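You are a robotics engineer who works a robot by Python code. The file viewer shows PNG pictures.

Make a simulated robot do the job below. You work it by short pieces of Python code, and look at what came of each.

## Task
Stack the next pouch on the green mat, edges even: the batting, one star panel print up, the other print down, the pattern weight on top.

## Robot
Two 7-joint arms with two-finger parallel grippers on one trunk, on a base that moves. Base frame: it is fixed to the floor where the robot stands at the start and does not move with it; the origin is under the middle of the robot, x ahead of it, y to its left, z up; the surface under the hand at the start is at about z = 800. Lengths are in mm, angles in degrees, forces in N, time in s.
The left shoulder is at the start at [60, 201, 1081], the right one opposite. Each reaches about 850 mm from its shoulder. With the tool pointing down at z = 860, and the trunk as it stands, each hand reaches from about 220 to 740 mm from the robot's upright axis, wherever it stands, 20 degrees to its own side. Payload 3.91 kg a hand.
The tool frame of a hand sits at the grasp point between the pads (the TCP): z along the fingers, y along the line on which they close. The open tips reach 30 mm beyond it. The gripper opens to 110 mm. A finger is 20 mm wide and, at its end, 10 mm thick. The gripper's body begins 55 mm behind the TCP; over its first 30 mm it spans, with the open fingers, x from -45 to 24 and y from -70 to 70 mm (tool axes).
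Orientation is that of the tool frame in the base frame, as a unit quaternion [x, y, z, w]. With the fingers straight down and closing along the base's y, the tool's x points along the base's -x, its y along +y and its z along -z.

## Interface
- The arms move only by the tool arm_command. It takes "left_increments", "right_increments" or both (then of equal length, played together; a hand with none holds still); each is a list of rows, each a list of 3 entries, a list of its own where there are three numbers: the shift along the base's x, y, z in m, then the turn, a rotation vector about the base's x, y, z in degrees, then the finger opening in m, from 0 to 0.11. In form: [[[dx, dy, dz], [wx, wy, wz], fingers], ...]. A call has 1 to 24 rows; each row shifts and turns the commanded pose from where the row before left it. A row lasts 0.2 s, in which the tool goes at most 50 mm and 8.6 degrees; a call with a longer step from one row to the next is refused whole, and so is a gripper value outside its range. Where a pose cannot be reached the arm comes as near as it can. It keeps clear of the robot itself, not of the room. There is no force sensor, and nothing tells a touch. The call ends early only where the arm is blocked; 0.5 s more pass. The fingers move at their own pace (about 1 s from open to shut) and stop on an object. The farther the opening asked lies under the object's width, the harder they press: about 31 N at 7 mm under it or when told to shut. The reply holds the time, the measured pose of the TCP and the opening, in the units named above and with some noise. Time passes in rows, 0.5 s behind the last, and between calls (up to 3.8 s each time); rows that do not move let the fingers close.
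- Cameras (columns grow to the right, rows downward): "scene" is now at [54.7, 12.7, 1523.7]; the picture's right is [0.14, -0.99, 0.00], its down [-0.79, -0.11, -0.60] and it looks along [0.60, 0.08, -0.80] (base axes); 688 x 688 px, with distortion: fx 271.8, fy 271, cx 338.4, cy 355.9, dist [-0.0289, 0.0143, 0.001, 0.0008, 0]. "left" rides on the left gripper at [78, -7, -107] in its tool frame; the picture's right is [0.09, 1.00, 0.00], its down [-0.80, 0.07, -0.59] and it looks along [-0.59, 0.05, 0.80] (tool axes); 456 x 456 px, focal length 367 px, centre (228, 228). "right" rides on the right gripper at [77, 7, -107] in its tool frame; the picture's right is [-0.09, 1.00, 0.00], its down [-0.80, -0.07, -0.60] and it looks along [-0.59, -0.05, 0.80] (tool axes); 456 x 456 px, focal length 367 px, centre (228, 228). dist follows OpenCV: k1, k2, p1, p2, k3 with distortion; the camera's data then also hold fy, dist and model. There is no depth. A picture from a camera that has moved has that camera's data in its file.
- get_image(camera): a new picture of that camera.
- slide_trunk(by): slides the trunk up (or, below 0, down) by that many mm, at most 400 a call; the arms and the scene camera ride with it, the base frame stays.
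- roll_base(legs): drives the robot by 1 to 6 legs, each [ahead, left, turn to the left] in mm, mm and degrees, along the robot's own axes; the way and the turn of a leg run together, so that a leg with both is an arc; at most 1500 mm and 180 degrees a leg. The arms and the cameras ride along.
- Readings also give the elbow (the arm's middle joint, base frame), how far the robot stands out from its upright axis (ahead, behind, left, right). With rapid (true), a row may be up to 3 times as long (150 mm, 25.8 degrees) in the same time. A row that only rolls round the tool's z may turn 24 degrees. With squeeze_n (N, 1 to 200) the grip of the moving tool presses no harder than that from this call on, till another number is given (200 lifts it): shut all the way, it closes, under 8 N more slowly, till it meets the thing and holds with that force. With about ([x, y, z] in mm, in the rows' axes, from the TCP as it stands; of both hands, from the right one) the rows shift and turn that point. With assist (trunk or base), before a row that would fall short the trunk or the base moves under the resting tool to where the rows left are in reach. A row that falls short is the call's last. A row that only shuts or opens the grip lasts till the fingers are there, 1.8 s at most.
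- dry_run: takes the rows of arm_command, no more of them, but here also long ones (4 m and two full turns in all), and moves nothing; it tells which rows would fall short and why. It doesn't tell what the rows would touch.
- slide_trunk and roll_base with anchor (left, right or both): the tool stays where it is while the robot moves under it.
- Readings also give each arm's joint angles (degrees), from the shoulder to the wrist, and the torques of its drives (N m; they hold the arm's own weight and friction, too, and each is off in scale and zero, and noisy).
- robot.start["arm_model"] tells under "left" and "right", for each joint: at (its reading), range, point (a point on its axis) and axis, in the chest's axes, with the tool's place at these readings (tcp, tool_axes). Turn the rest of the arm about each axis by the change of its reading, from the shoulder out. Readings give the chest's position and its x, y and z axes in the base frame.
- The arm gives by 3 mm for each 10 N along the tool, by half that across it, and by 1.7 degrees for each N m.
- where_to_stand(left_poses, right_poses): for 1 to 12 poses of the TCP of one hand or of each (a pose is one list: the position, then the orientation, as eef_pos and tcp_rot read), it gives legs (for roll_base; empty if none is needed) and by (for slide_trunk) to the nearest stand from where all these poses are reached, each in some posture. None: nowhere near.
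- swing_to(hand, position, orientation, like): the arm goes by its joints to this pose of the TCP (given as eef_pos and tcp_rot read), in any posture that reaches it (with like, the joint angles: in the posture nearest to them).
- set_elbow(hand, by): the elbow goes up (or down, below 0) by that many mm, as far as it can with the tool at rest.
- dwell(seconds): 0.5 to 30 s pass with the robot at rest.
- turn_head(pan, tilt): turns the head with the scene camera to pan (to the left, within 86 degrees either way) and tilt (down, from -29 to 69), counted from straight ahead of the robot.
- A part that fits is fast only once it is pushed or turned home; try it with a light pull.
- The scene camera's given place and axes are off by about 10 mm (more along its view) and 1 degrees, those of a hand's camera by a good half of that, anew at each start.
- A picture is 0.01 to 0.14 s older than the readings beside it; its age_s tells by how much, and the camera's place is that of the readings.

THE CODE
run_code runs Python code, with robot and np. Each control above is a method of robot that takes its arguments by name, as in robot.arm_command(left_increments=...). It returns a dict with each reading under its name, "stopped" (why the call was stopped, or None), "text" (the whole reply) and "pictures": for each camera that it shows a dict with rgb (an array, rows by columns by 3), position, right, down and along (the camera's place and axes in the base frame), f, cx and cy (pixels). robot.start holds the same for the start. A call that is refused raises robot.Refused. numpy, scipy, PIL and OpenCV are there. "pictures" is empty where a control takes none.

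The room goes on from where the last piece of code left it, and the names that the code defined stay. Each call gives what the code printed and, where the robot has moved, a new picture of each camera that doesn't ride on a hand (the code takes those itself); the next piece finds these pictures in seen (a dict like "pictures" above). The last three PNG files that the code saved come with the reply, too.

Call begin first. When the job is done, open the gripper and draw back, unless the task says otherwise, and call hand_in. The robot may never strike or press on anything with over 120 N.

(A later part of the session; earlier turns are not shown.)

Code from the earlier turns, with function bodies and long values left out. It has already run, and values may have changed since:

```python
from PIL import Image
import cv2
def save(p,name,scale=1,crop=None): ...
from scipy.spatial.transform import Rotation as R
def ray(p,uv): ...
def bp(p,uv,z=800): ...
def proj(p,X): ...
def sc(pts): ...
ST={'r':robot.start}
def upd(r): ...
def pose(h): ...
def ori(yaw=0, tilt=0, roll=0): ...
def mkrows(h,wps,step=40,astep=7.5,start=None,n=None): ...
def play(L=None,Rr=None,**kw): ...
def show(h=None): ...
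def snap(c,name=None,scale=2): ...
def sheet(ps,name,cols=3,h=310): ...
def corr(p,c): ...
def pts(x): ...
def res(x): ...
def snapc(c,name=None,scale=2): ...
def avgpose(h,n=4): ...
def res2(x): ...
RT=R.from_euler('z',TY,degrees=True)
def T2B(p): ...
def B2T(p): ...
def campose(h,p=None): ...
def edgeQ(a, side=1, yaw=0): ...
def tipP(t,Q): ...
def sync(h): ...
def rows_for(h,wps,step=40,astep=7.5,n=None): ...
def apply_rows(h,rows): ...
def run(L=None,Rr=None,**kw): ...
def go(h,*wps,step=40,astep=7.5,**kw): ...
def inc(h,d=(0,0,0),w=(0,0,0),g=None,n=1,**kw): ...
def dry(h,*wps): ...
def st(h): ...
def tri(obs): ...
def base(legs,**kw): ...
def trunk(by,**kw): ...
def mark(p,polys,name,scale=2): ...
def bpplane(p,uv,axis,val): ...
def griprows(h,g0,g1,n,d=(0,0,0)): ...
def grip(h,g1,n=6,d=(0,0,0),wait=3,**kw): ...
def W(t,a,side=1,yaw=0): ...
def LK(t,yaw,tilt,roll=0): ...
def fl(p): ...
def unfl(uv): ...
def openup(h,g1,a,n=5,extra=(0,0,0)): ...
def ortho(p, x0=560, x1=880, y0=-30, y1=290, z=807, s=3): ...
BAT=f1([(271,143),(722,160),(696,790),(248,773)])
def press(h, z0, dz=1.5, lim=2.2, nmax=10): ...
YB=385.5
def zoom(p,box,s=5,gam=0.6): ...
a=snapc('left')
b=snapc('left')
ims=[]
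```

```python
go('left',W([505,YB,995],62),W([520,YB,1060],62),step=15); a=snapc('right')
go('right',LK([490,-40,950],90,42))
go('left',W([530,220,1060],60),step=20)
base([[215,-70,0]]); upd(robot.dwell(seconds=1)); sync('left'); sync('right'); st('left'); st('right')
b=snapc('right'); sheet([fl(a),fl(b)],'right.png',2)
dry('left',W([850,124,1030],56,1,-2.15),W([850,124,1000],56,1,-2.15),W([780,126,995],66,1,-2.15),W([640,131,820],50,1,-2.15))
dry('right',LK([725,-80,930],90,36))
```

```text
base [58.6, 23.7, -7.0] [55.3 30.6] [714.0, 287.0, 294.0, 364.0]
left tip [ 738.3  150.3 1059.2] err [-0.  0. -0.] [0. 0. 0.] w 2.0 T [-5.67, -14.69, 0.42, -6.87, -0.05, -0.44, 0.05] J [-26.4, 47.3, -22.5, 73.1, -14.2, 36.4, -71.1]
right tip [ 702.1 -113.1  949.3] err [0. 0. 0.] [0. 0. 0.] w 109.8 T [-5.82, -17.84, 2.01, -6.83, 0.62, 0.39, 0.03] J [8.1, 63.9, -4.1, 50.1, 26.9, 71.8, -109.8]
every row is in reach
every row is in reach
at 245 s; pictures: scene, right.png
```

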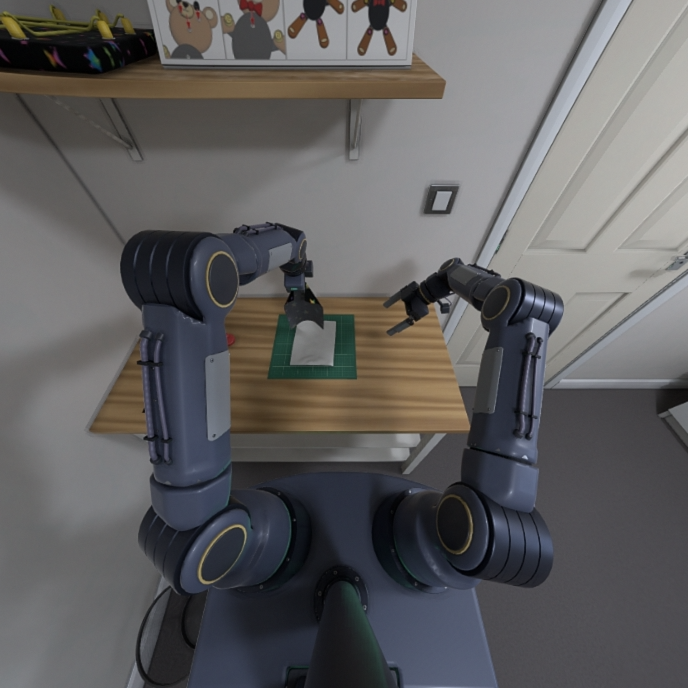

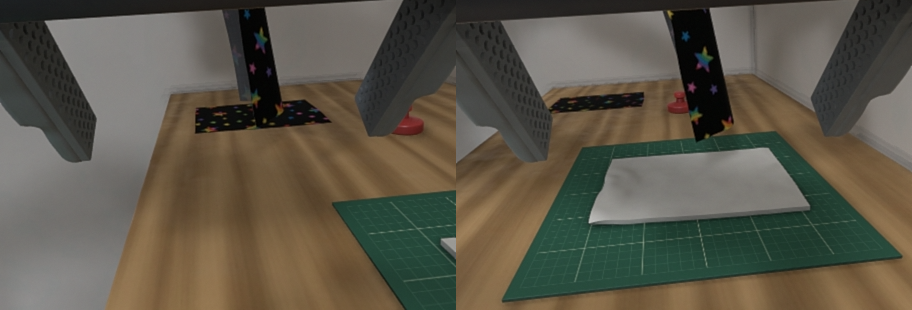

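```python
go('right',LK([700,-80,950],90,46))
ims=[];sims=[]
dry('left',W([640,130,1030],90),W([630,130,1030],112))
for w in [W([660,130,1030],70),W([640,130,1030],90),W([630,130,1030],112),W([640,130,1030],90)]:
    go('left',w,step=15,astep=5); upd(robot.dwell(seconds=.5)); ims.append(fl(snapc('right'))); sims.append(zoom(snap('scene'),(255,270,369,400),4,0.8))
sheet(ims,'right.png',2); sheet(sims,'s.png',2); st('left')
```

```text
every row is in reach
left tip [ 640.4  130.8 1030.7] err [0.3 0.7 0.7] [ 0.1 -0.1 -0.1] w 2.0 T [-5.62, -14.85, 1.03, -6.87, -0.02, 0.12, 0.01] J [-23.9, 50.6, -16.9, 66.4, -7.2, 68.7, -74.9]
at 257 s; pictures: scene, right.png, s.png
```

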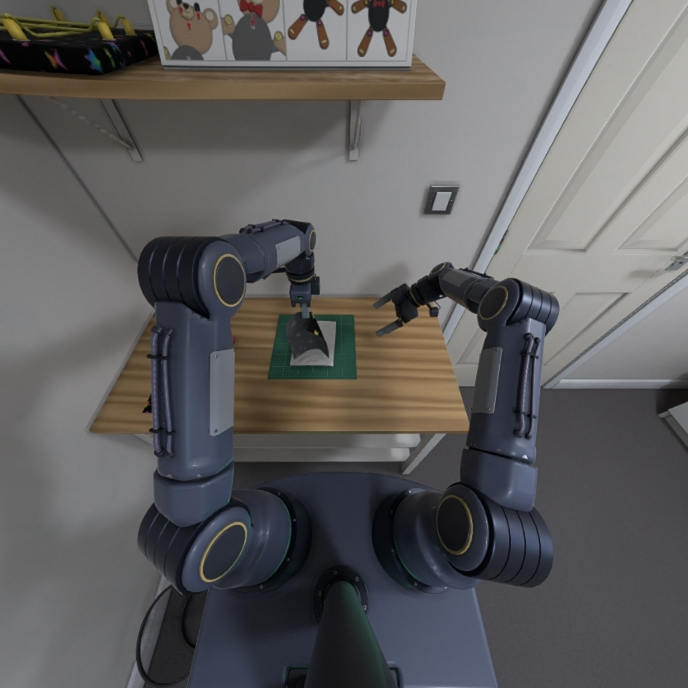

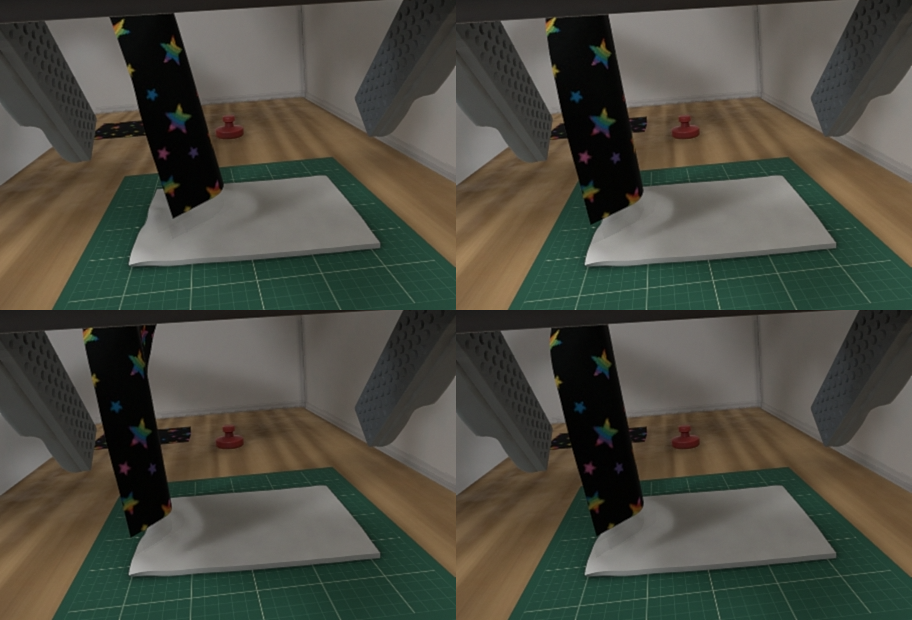

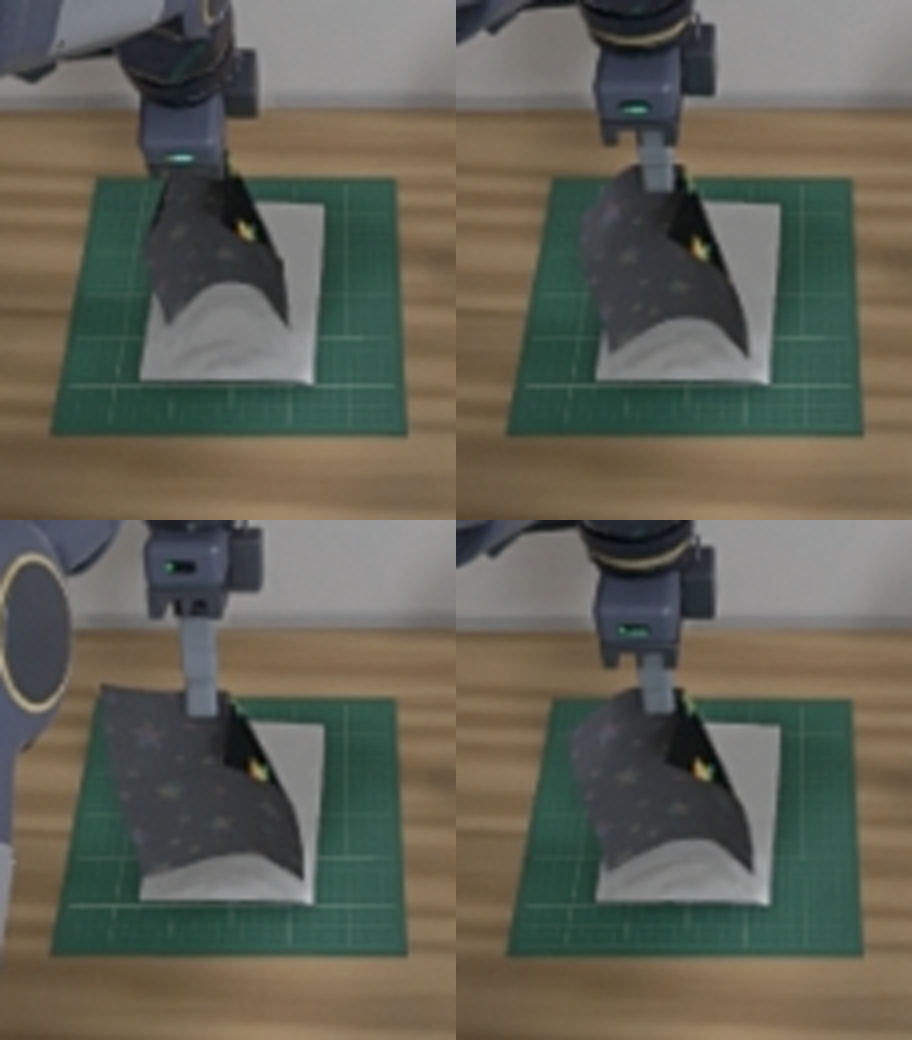

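```python
YAWB=-2.15; CB=BAT.mean(0)
def WB(s,z,a,dy=0,side=1,dyaw=0):
    # s: x' along the batting's middle line
    y=CB[1]+(s-CB[0])*np.tan(np.radians(YAWB))+dy
    return W([s,y,z],a,side,YAWB+dyaw)
dry('left',WB(760,1040,60),WB(870,1025,45),WB(870,992,45),WB(810,990,55))
go('right',LK([735,-80,940],90,40))
go('left',WB(760,1040,60),WB(868,1025,45),step=20,astep=5); upd(robot.dwell(seconds=1))
ims=[fl(snapc('right'))];sims=[zoom(snap('scene'),(255,255,369,385),4,0.8)]
go('left',WB(868,1003,45),step=6); ims.append(fl(snapc('right')));sims.append(zoom(snap('scene'),(255,255,369,385),4,0.8))
sheet(ims,'right.png',2); sheet(sims,'s.png',2); st('left')
```

```text
every row is in reach
left tip [ 869.4  125.2 1003.5] err [1.5 2.1 0.6] [0.1 0.2 0.1] w 2.0 T [-7.21, -19.41, -0.24, -7.38, -0.18, -0.77, 0.05] J [-18.3, 68.6, -20.3, 48.7, -15.7, 23.6, -70.6]
at 265 s; pictures: scene, right.png, s.png
```

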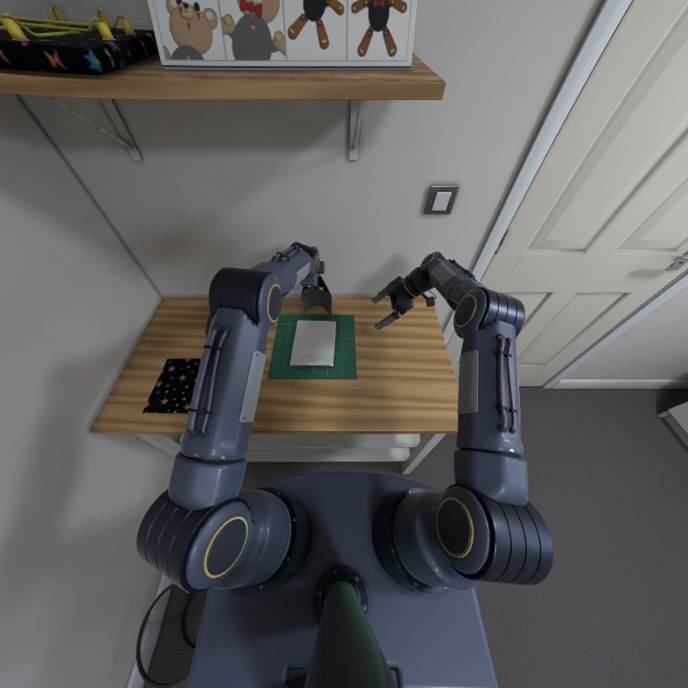

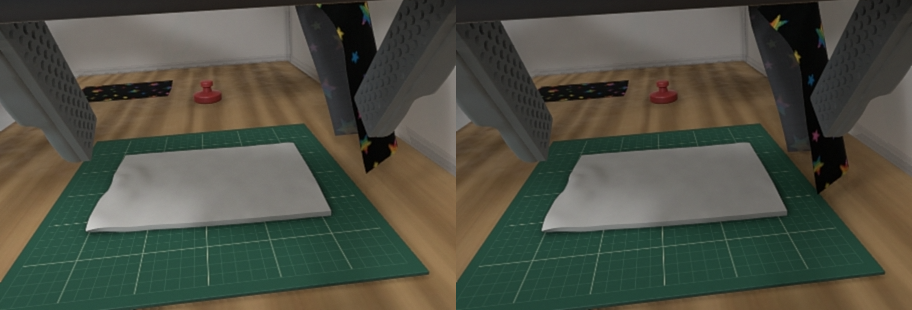

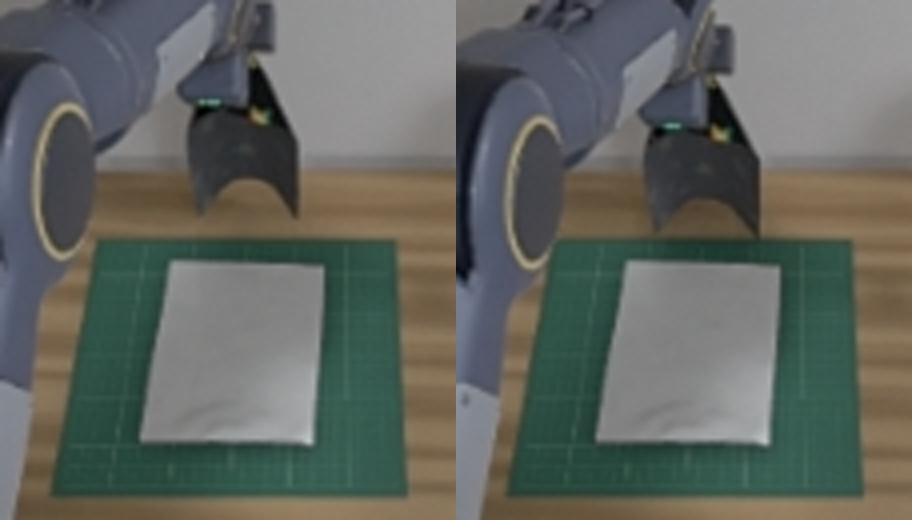

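```python
go('right',LK([770,-80,940],90,36))
ims=[];sims=[]
for w in [WB(850,992,52),WB(820,982,60),WB(795,968,66),WB(770,945,66)]:
    go('left',w,step=8,astep=4); ims.append(fl(snapc('right')));sims.append(zoom(snap('scene'),(255,265,369,385),4,0.8))
sheet(ims,'right.png',2); sheet(sims,'s.png',2); st('left')
```

```text
left tip [771.8 127.1 945.9] err [1.7 0.5 0.8] [-0.2 -0.2 -0.1] w 2.0 T [-6.89, -17.49, 0.52, -7.04, -0.1, -0.29, -0.14] J [-19.0, 63.9, -18.0, 60.0, -10.9, 37.1, -75.2]
at 272 s; pictures: scene, right.png, s.png
```

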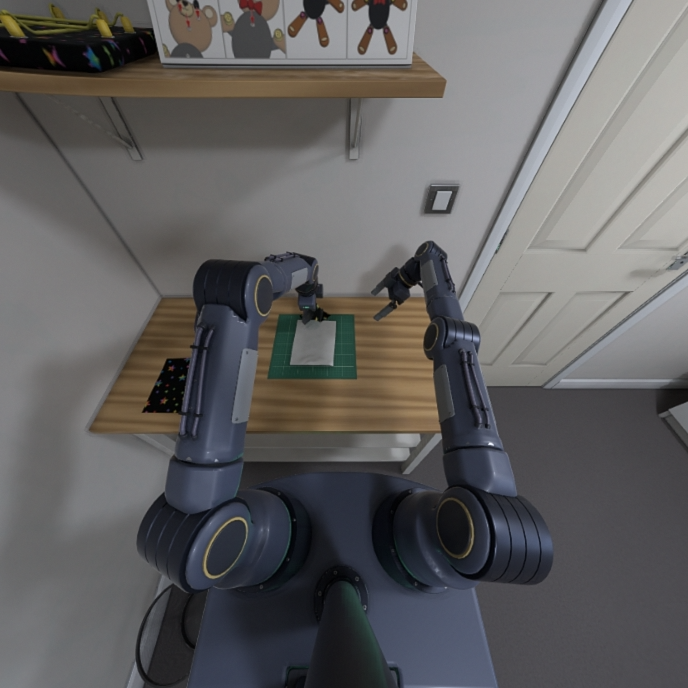

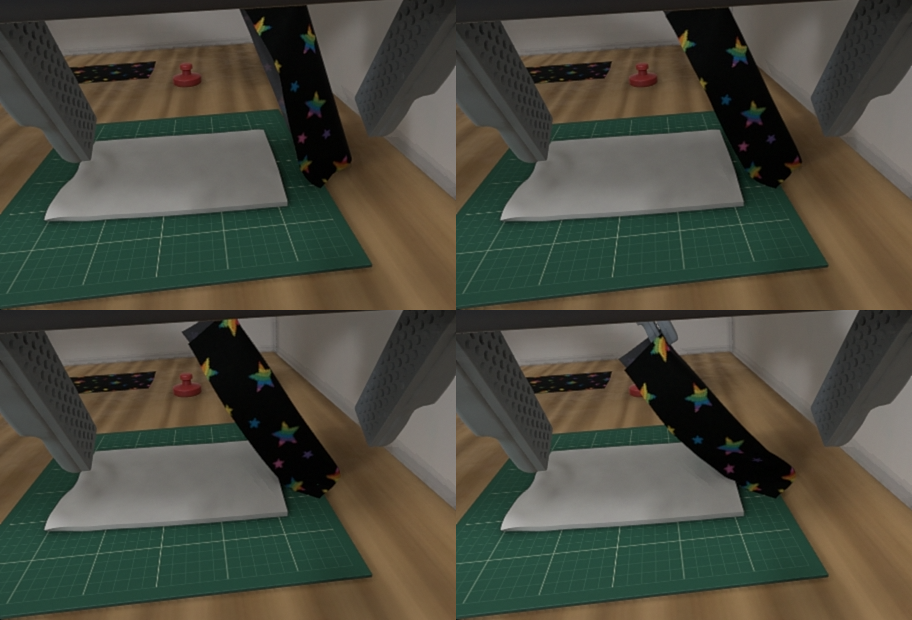

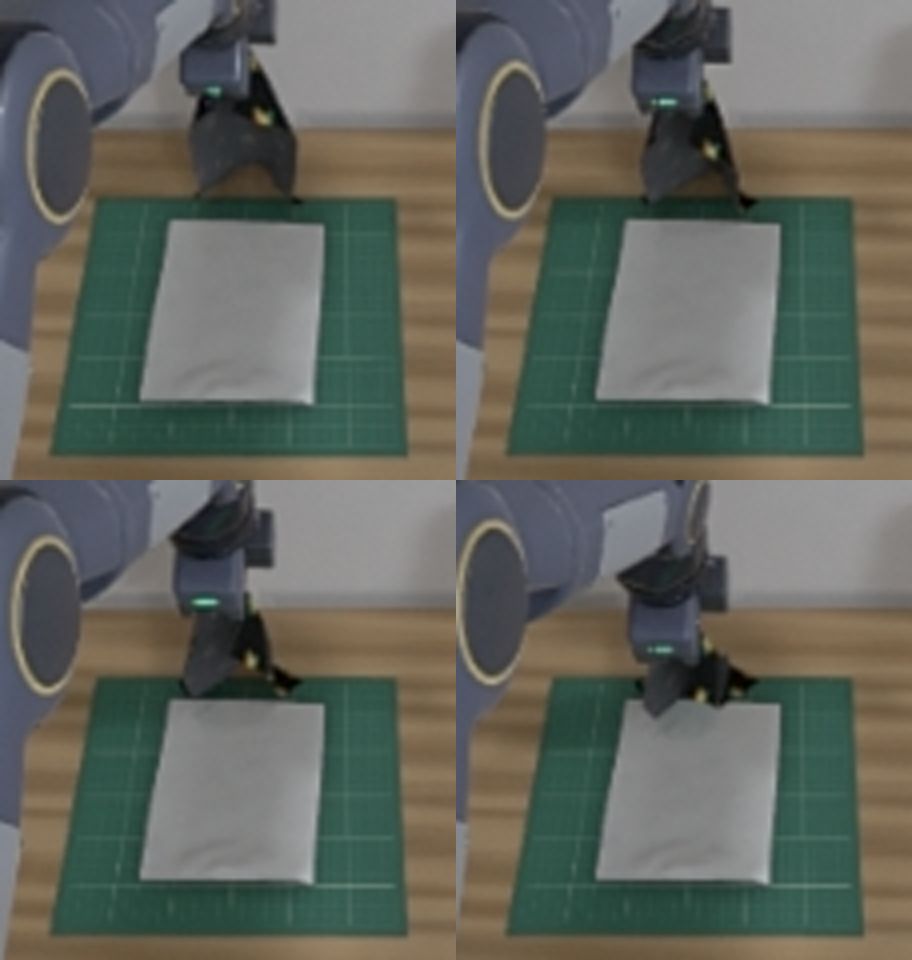

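```python
go('right',LK([745,-60,960],90,25))
ims=[];sims=[]
for w in [WB(740,910,62),WB(712,875,55),WB(688,845,48),WB(672,830,44)]:
    go('left',w,step=8,astep=4); ims.append(fl(snapc('right')));sims.append(zoom(snap('scene'),(255,285,369,395),4,0.8))
sheet(ims,'right.png',2); sheet(sims,'s.png',2); st('left')
```

```text
left tip [673.6 130.7 829.6] err [ 1.7  0.4 -0.4] [-0.   0.1 -0.1] w 1.9 T [-5.34, -14.45, -2.41, -2.73, 0.18, -0.68, 0.03] J [-36.4, 77.2, -39.4, 99.2, -1.7, -26.5, -61.1]
at 280 s; pictures: scene, right.png, s.png
```

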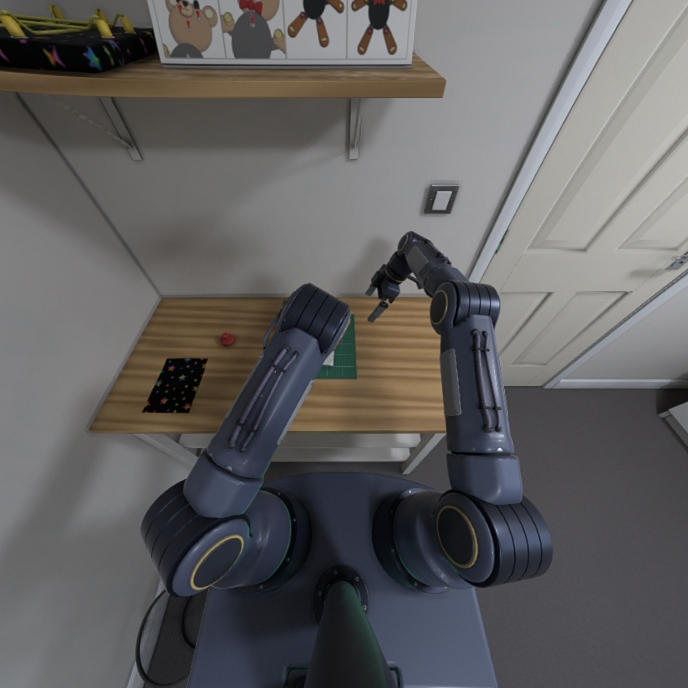

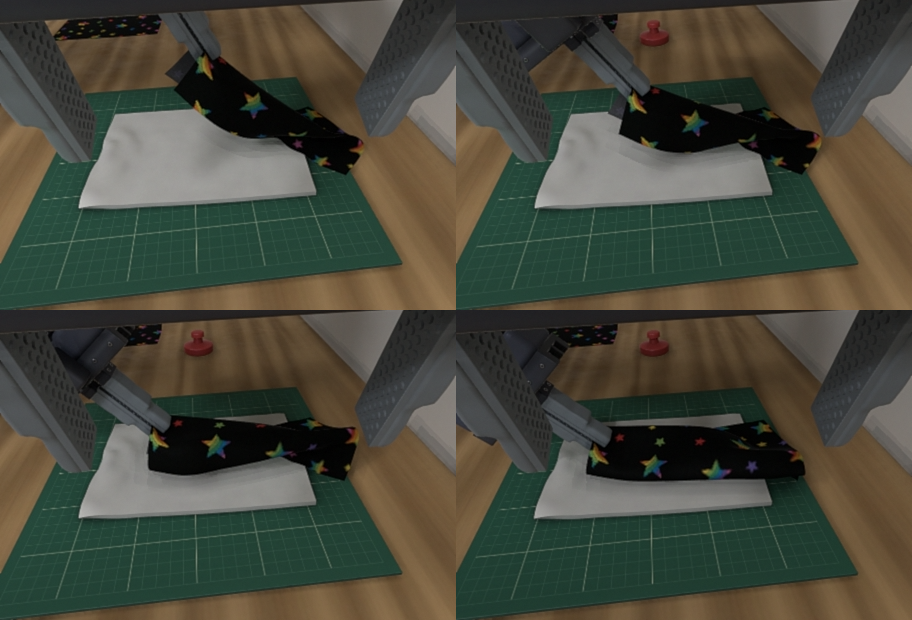

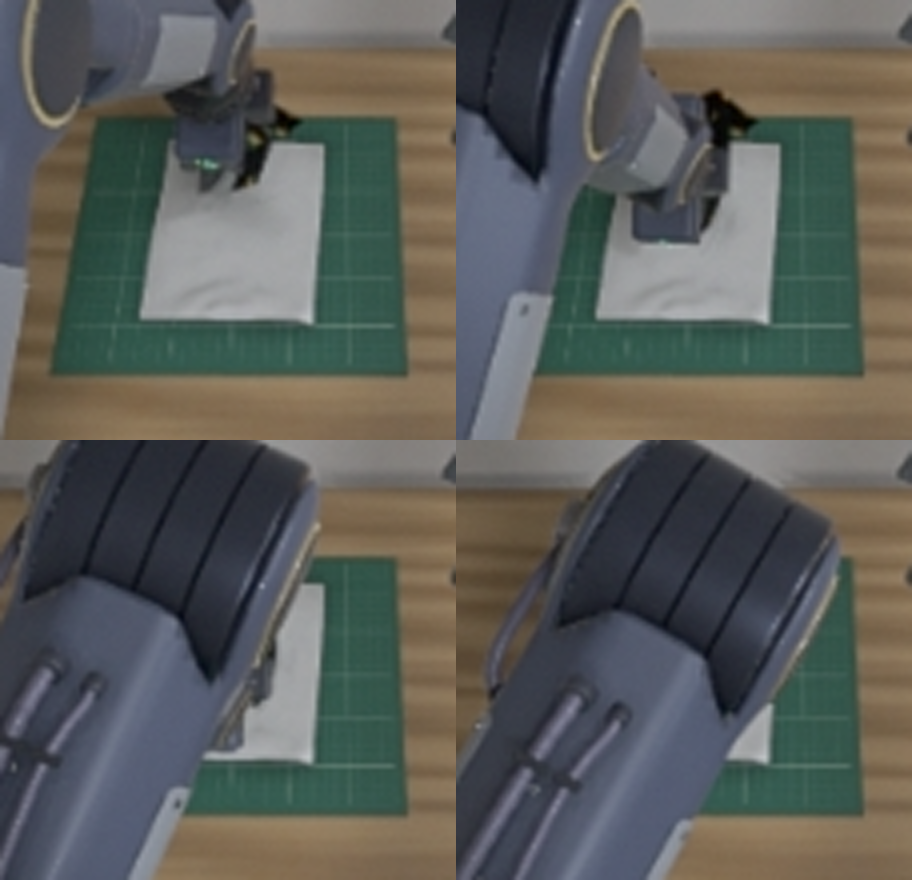

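```python
go('left',WB(700,870,55),WB(745,930,65),WB(785,1000,65),WB(780,1050,65),step=15,astep=4); upd(robot.dwell(seconds=1))
go('left',WB(650,1050,90),step=20,astep=4)
go('right',LK([690,-80,960],90,46)); upd(robot.dwell(seconds=1))
sheet([fl(snapc('right'))],'right.png',1); sheet([zoom(snap('scene'),(245,250,379,400),5,0.8)],'s.png',1,900); st('left')
```

```text
left tip [ 653.9  131.6 1050.5] err [3.9 0.5 0.5] [-0.1  0.1  0.2] w 1.9 T [-5.84, -15.53, 1.13, -7.05, -0.03, 0.06, -0.01] J [-21.7, 51.1, -13.4, 60.6, -9.5, 73.7, -76.2]
at 290 s; pictures: scene, right.png, s.png
```

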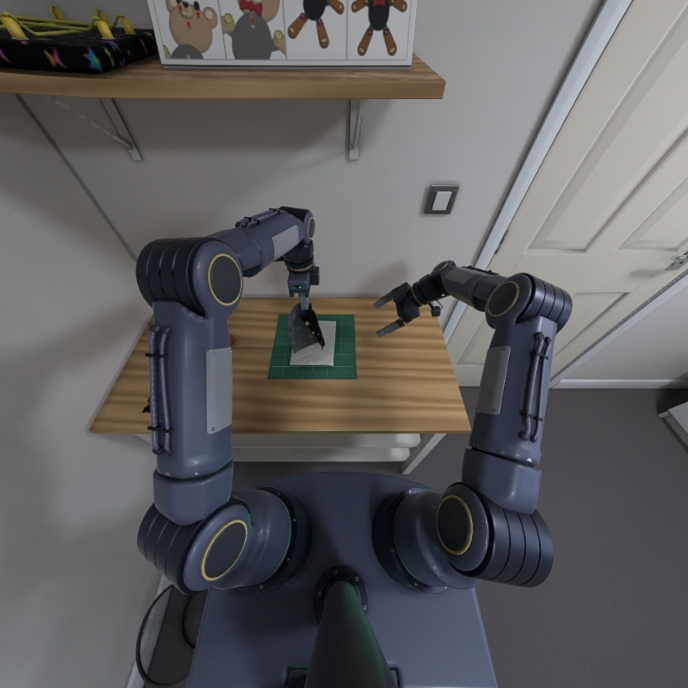

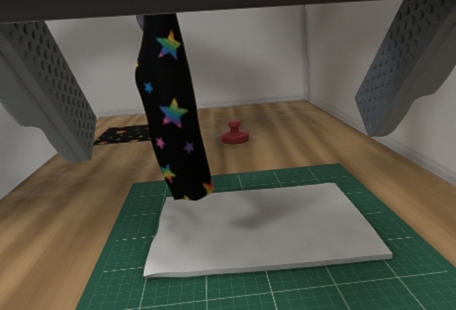

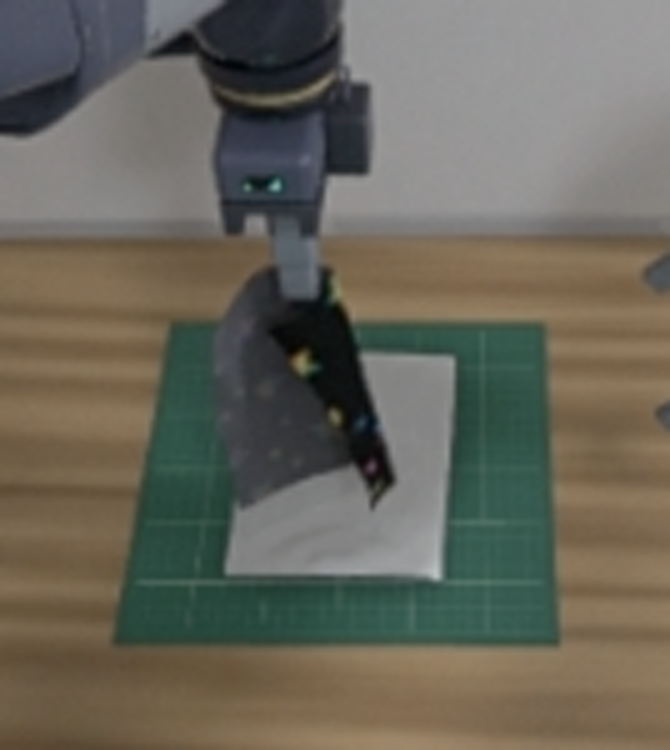

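```python
go('right',LK([620,-120,980],90,46))
base([[-130,0,0]]); upd(robot.dwell(seconds=1)); sync('left'); sync('right')
dry('left',W([440,100,1080],90),W([400,100,1080],135))
go('right',LK([430,-120,1010],90,50))
ims=[];sims=[]
for w in [W([440,100,1060],90),W([420,100,1060],115),W([400,100,1060],140)]:
    go('left',w,step=15,astep=5); upd(robot.dwell(seconds=1)); ims.append(fl(snapc('right'))); sims.append(zoom(snap('scene'),(230,260,382,430),3,0.7))
sheet(ims,'right.png',3); sheet(sims,'s.png',3,900); st('left')
```

```text
base [-71.4, 39.1, -7.1] [-75.6  30.2] [652.0, 287.0, 292.0, 390.0]
left hand would fall short: row 3 (row 3: joint 6 at its end (1 is at the shoulder); short by 1.0 mm and 4.0 degrees; no clear posture reaches the last pose from here; it does with the base 100.0 mm ahead and 0.0 to the left; it does with the tool turned by [6.0, -11.0, -7.0] degrees about the base axes; with assist the robot looks for a place from which the rows are in reach)
!! off left [ 1.5 -0.7  2.5] 7.085659937007324 time: 304.9
left_eef_pos: [433.5, 47.4, 1081.8]
left_tcp_rot: [0.697, 0.616, -0.241, -0.275]
left_grip_width: 1.9
left_joint angles: [-18.6, 63.1, -8.3, 47.9, 1.0, 115.3, -70.7]
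left_joint torques: [-6.81, -16.89, 1.28, -5.73, 0.21, 0.68, -0.04]
left_elbow: [293.7, 162.7, 1318.0]
left hand out of re
left tip [ 404.1  101.  1060.3] err [0.1 0.1 0. ] [ 0. -0. -0.] w 1.9 T [-6.68, -16.55, 1.46, -5.44, 0.21, 0.77, 0.01] J [-18.6, 63.1, -8.3, 47.9, 0.9, 115.2, -70.7]
at 307 s; pictures: scene, right.png, s.png
```

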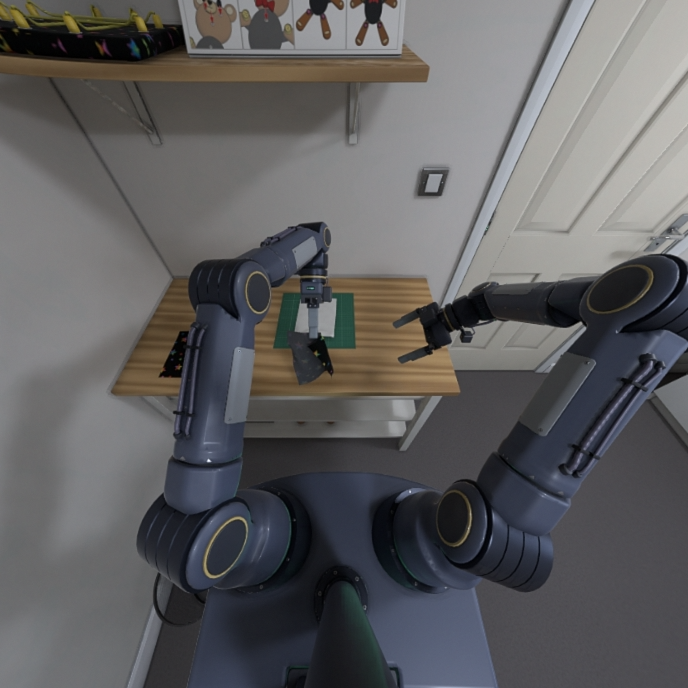

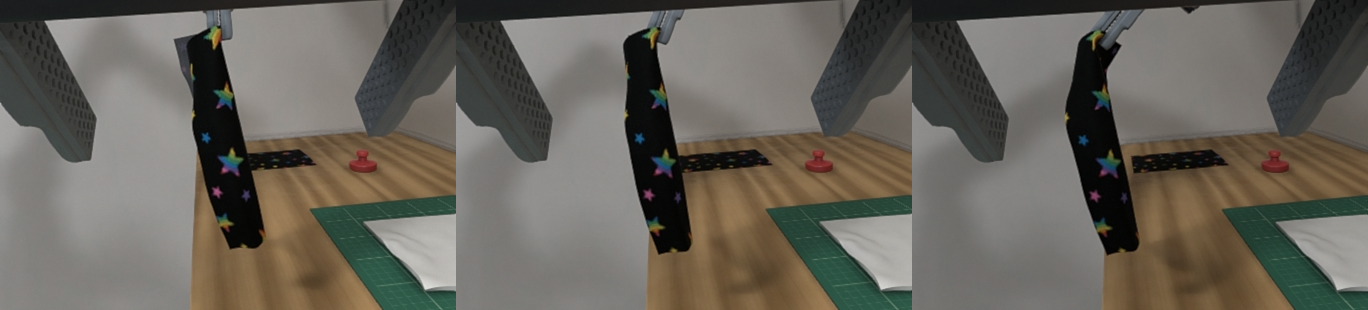

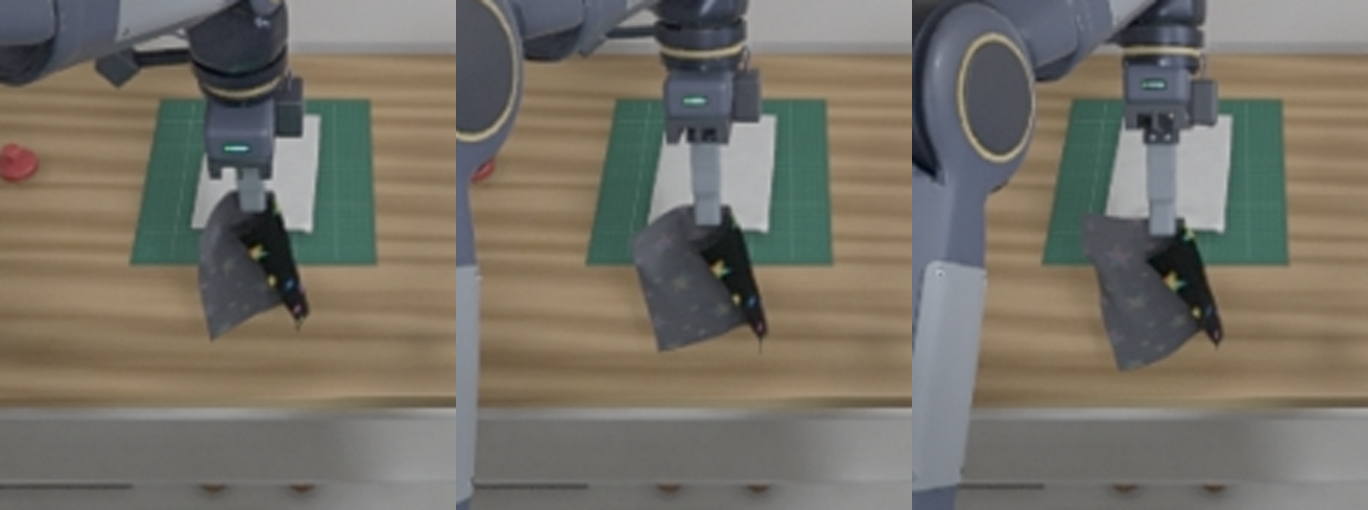

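```python
def WR(t,a,roll,side=1):
    Q=RT*R.from_euler('x',roll,degrees=True)*RT.inv()*edgeQ(a,side); return (tipP(t,Q),Q)
go('right',LK([400,-170,1010],90,50))
dry('left',WR([400,200,1060],115,0),WR([400,220,1060],115,30),WR([400,240,1060],115,55))
ims=[];sims=[]
for w in [WR([400,200,1060],115,20),WR([400,220,1060],115,38),WR([400,240,1060],115,55)]:
    go('left',w,step=15,astep=5); upd(robot.dwell(seconds=1)); ims.append(fl(snapc('right'))); sims.append(zoom(snap('scene'),(180,260,332,430),3,0.7))
sheet(ims,'right.png',3); sheet(sims,'s.png',3,900); st('left')
```

```text
every row is in reach
left tip [ 399.5  238.2 1060.2] err [-0.6 -1.8  0.3] [-0.1  0.  -0.2] w 1.9 T [-6.07, -14.75, -1.03, -5.08, -0.59, 0.82, 0.03] J [-32.7, 61.6, -26.2, 69.0, -33.9, 104.2, -55.1]
at 316 s; pictures: scene, right.png, s.png
```

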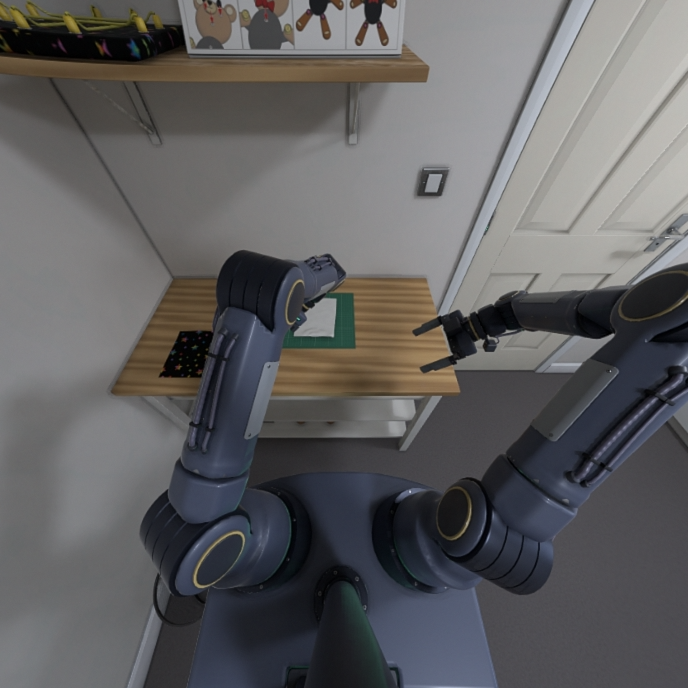

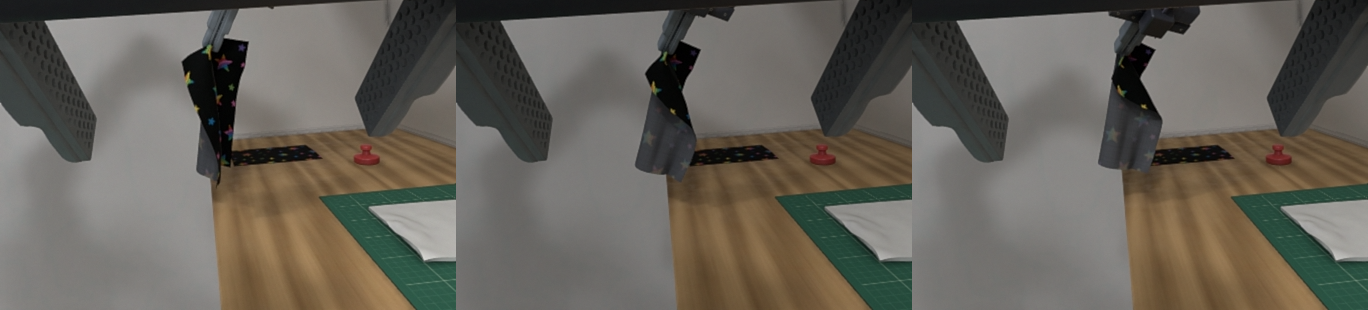

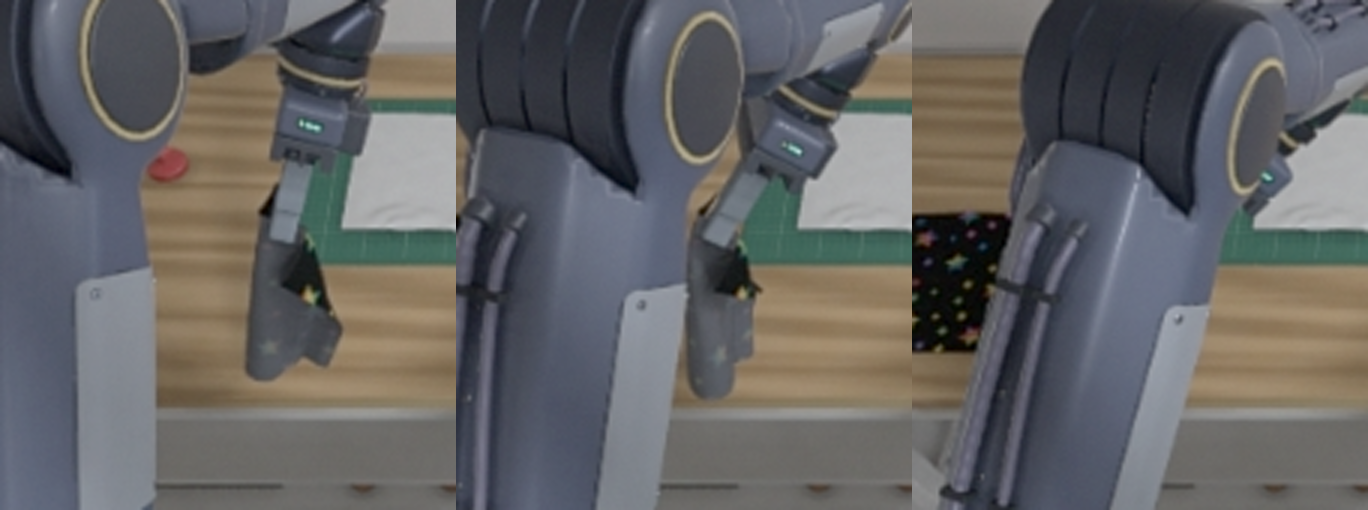

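```python
ims=[];sims=[]
for w in [WR([400,130,1060],115,0),WR([400,100,1060],90,0),WR([400,100,1060],90,-15)]:
    go('left',w,step=15,astep=5); upd(robot.dwell(seconds=1)); ims.append(fl(snapc('right'))); sims.append(zoom(snap('scene'),(230,280,382,430),3,0.7))
sheet(ims,'right.png',3); sheet(sims,'s.png',3,900); st('left')
```

```text
left tip [ 399.4   99.9 1063.4] err [-0.6 -0.1  3.4] [-0.1 -0.1  0.1] w 1.9 T [-4.34, -10.62, 2.18, -5.98, 0.17, -0.04, -0.02] J [-20.0, 29.8, -5.2, 94.8, -2.6, 56.7, -73.2]
at 326 s; pictures: scene, right.png, s.png
```

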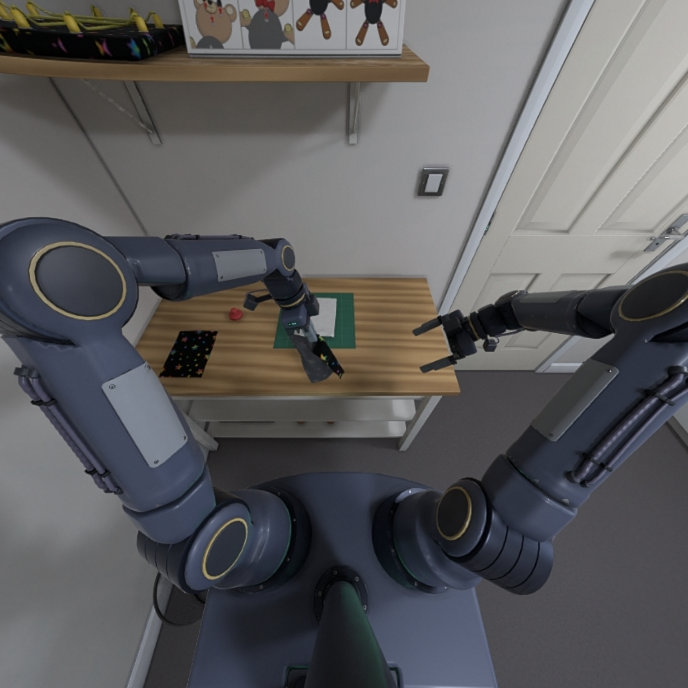

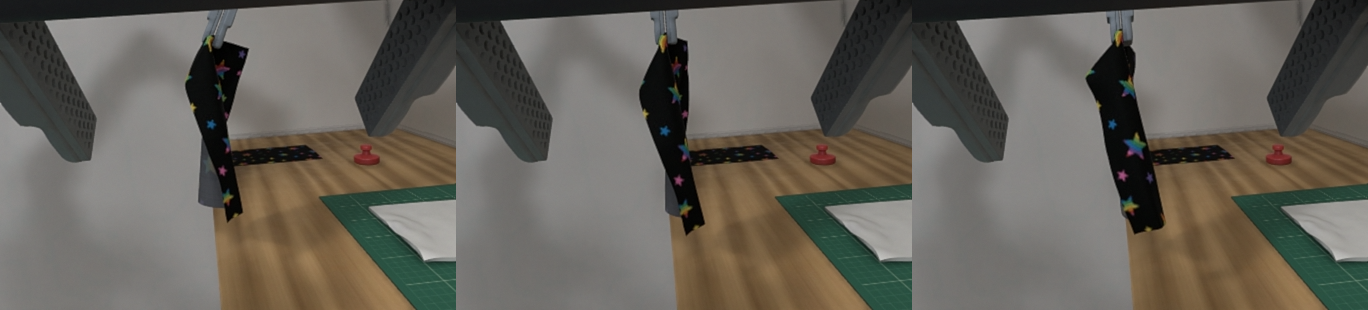

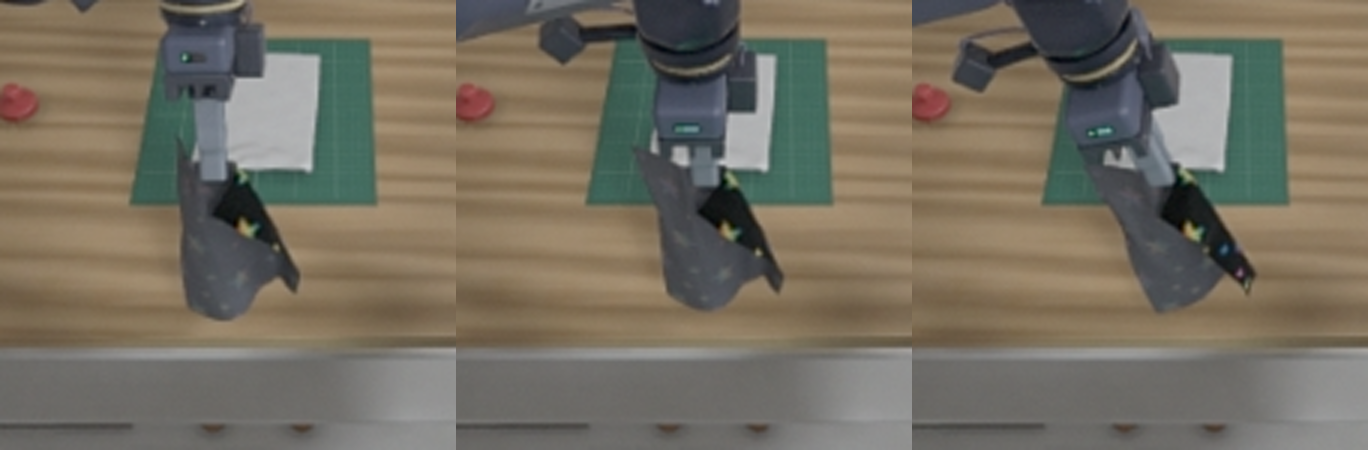

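```python
YP=60
dry('left',W([350,YP,1060],65),W([340,YP,870],75),W([420,YP,850],90),W([550,YP,820],120))
go('right',LK([420,-190,930],90,42))
ims=[];sims=[]
for w in [W([350,YP,1060],62),W([345,YP,870],72),W([410,YP,860],80)]:
    go('left',w,step=15,astep=5); upd(robot.dwell(seconds=1)); ims.append(fl(snapc('right'))); sims.append(zoom(snap('scene'),(250,310,402,460),3,0.7))
sheet(ims,'right.png',3); sheet(sims,'s.png',3,900); st('left')
```

```text
left hand would fall short: row 7 (row 7: the arm is stretched; short by 36.0 mm and 7.0 degrees; no clear posture reaches the last pose from here; it does with the base 100.0 mm ahead and 0.0 to the left and the trunk moved by -150.0; with assist the robot looks for a place from which the rows are in reach)
left tip [407.2  58.8 859.9] err [-2.8 -0.9 -0.1] [-0.5  0.  -0.2] w 1.9 T [-5.02, -13.54, 1.52, -3.95, -0.15, -0.08, -0.01] J [-25.9, 57.0, -6.4, 100.6, -40.3, 25.8, -32.6]
at 337 s; pictures: scene, right.png, s.png
```

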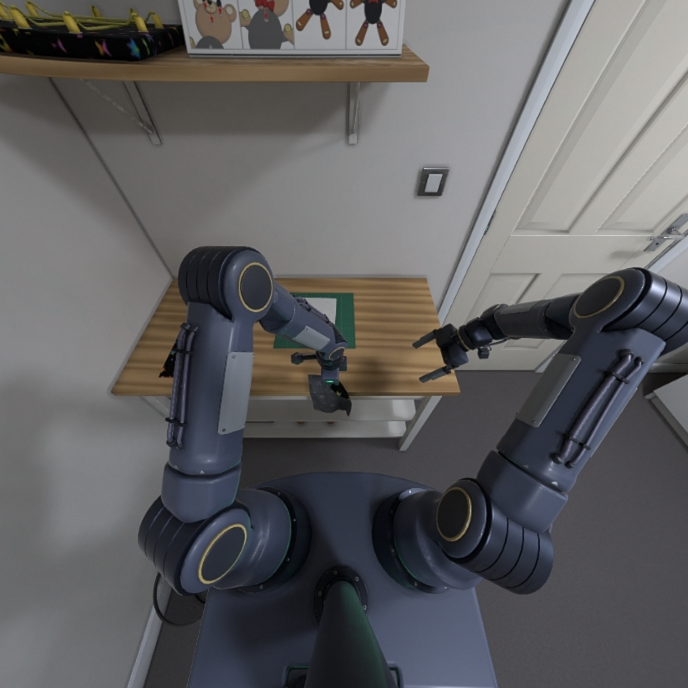

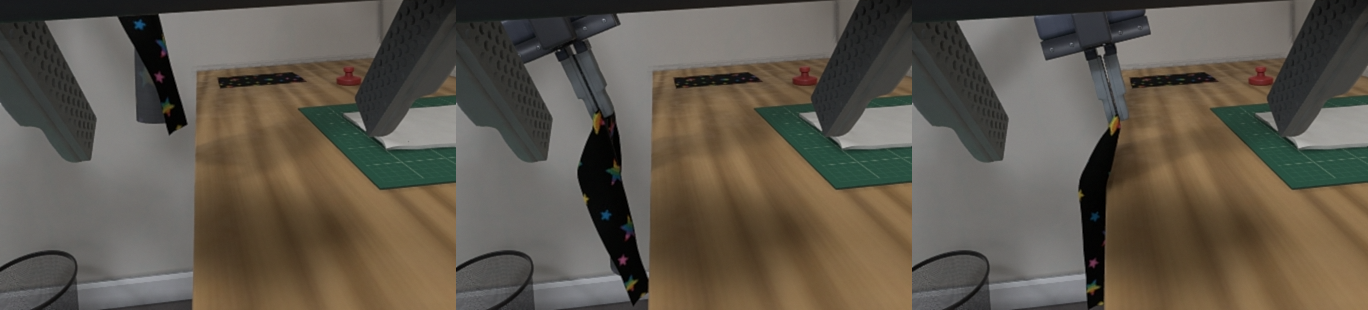

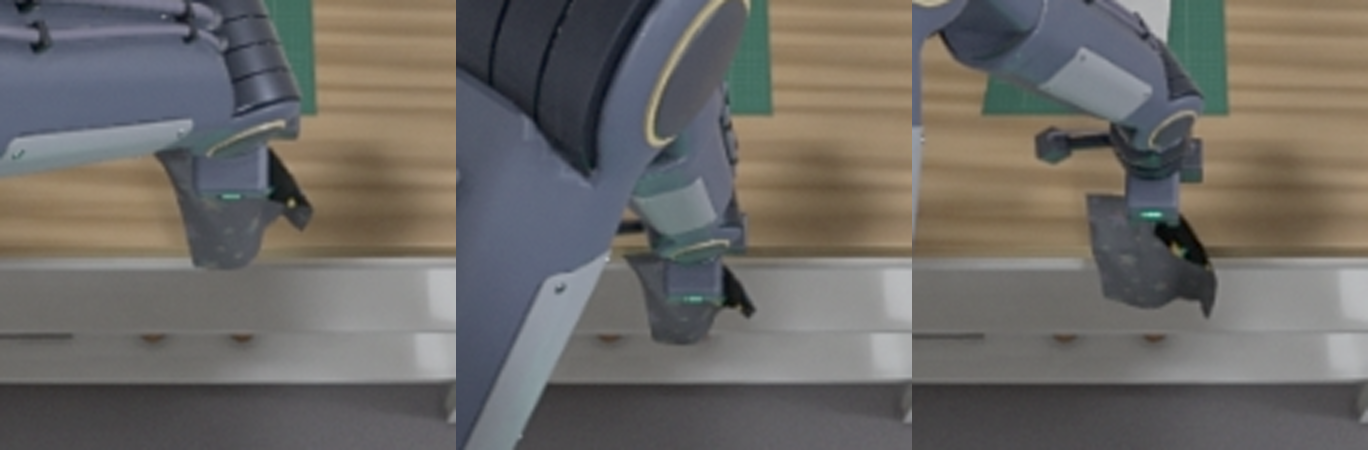

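```python
go('right',LK([400,-200,950],90,36))
base([[100,0,0]],anchor='left'); upd(robot.dwell(seconds=1)); sync('left'); sync('right'); st('left'); st('right')
dry('left',W([450,YP,850],95),W([500,YP,835],110),W([550,YP,820],120))
ims=[];sims=[]
for w in [W([450,YP,848],95),W([495,YP,835],108),W([535,YP,825],118)]:
    go('left',w,step=10,astep=4); ims.append(fl(snapc('right'))); sims.append(zoom(snap('scene'),(250,320,402,470),3,0.7))
sheet(ims,'right.png',3); sheet(sims,'s.png',3,900); st('left')
```

```text
base [33.1, 28.6, -6.8] [29.4 32.4] [538.0, 287.0, 298.0, 437.0]
left tip [409.9  59.1 860.6] err [0. 0. 0.] [0. 0. 0.] w 1.9 T [-3.99, -11.79, 0.53, -2.33, -0.08, 0.1, -0.02] J [-42.7, 54.4, -17.0, 119.3, -42.8, 12.5, -17.5]
right tip [ 498.7 -200.   951.2] err [0. 0. 0.] [0. 0. 0.] w 109.8 T [-4.0, -13.29, 2.23, -4.87, 0.38, 0.5, 0.0] J [16.7, 37.2, -6.5, 95.0, 22.9, 56.2, -126.4]
every row is in reach
left tip [534.5  60.5 823.8] err [-0.5  0.5 -1.2] [ 0.1 -0.   0. ] w 1.9 T [-6.87, -17.71, 3.39, -4.37, 0.35, 0.59, 0.01] J [-8.2, 82.0, 10.8, 50.3, -21.8, 81.9, -62.6]
at 346 s; pictures: scene, right.png, s.png
```

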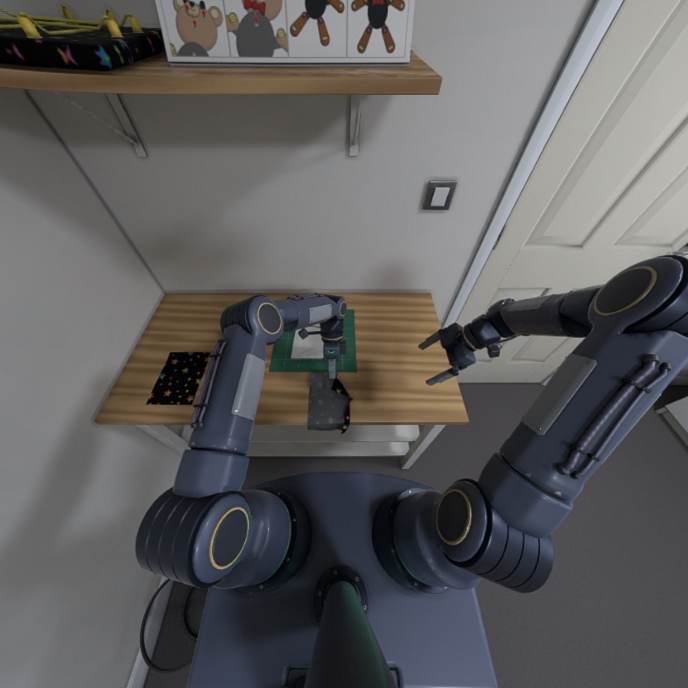

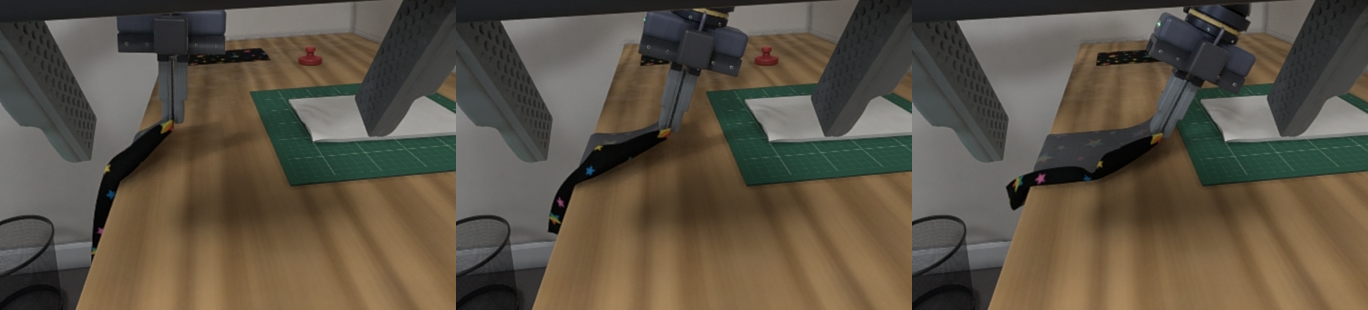

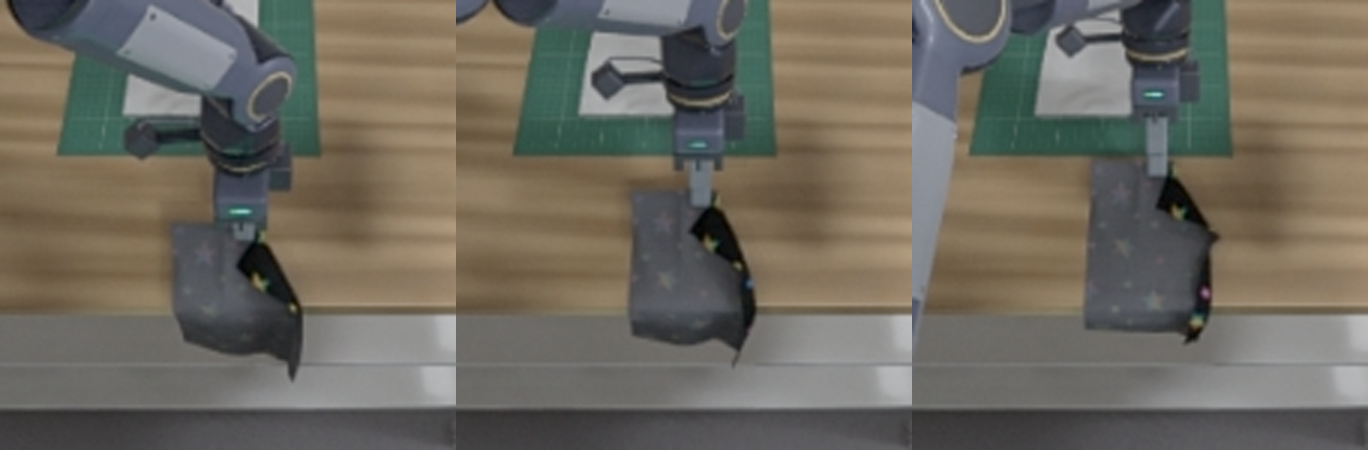

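```python
go('left',W([556,YP,813],120),step=8,astep=4); st('left')
go('right',LK([455,-90,900],90,30)); a=snapc('right')
dry('right',LK([430,-40,930],60,5))
go('right',LK([420,-30,930],65,8)); b=snapc('right')
def G(p,gam=0.65): return (255*(p/255.)**gam).astype(np.uint8)
sheet([cv2.resize(G(fl(x_)),None,fx=2,fy=2,interpolation=cv2.INTER_CUBIC) for x_ in (a,b)],'right.png',1,900)
S=snap('scene'); Image.fromarray(zoom(S,(290,345,380,445),8,0.7)).save('s.png')
```

```text
left tip [556.3  60.2 813.9] err [0.3 0.1 0.9] [ 0.2  0.1 -0.1] w 1.9 T [-7.46, -18.93, 2.09, -3.89, 0.11, 0.51, 0.04] J [-8.6, 89.6, 10.6, 35.4, -21.6, 90.3, -66.1]
every row is in reach
at 350 s; pictures: scene, right.png, s.png
```

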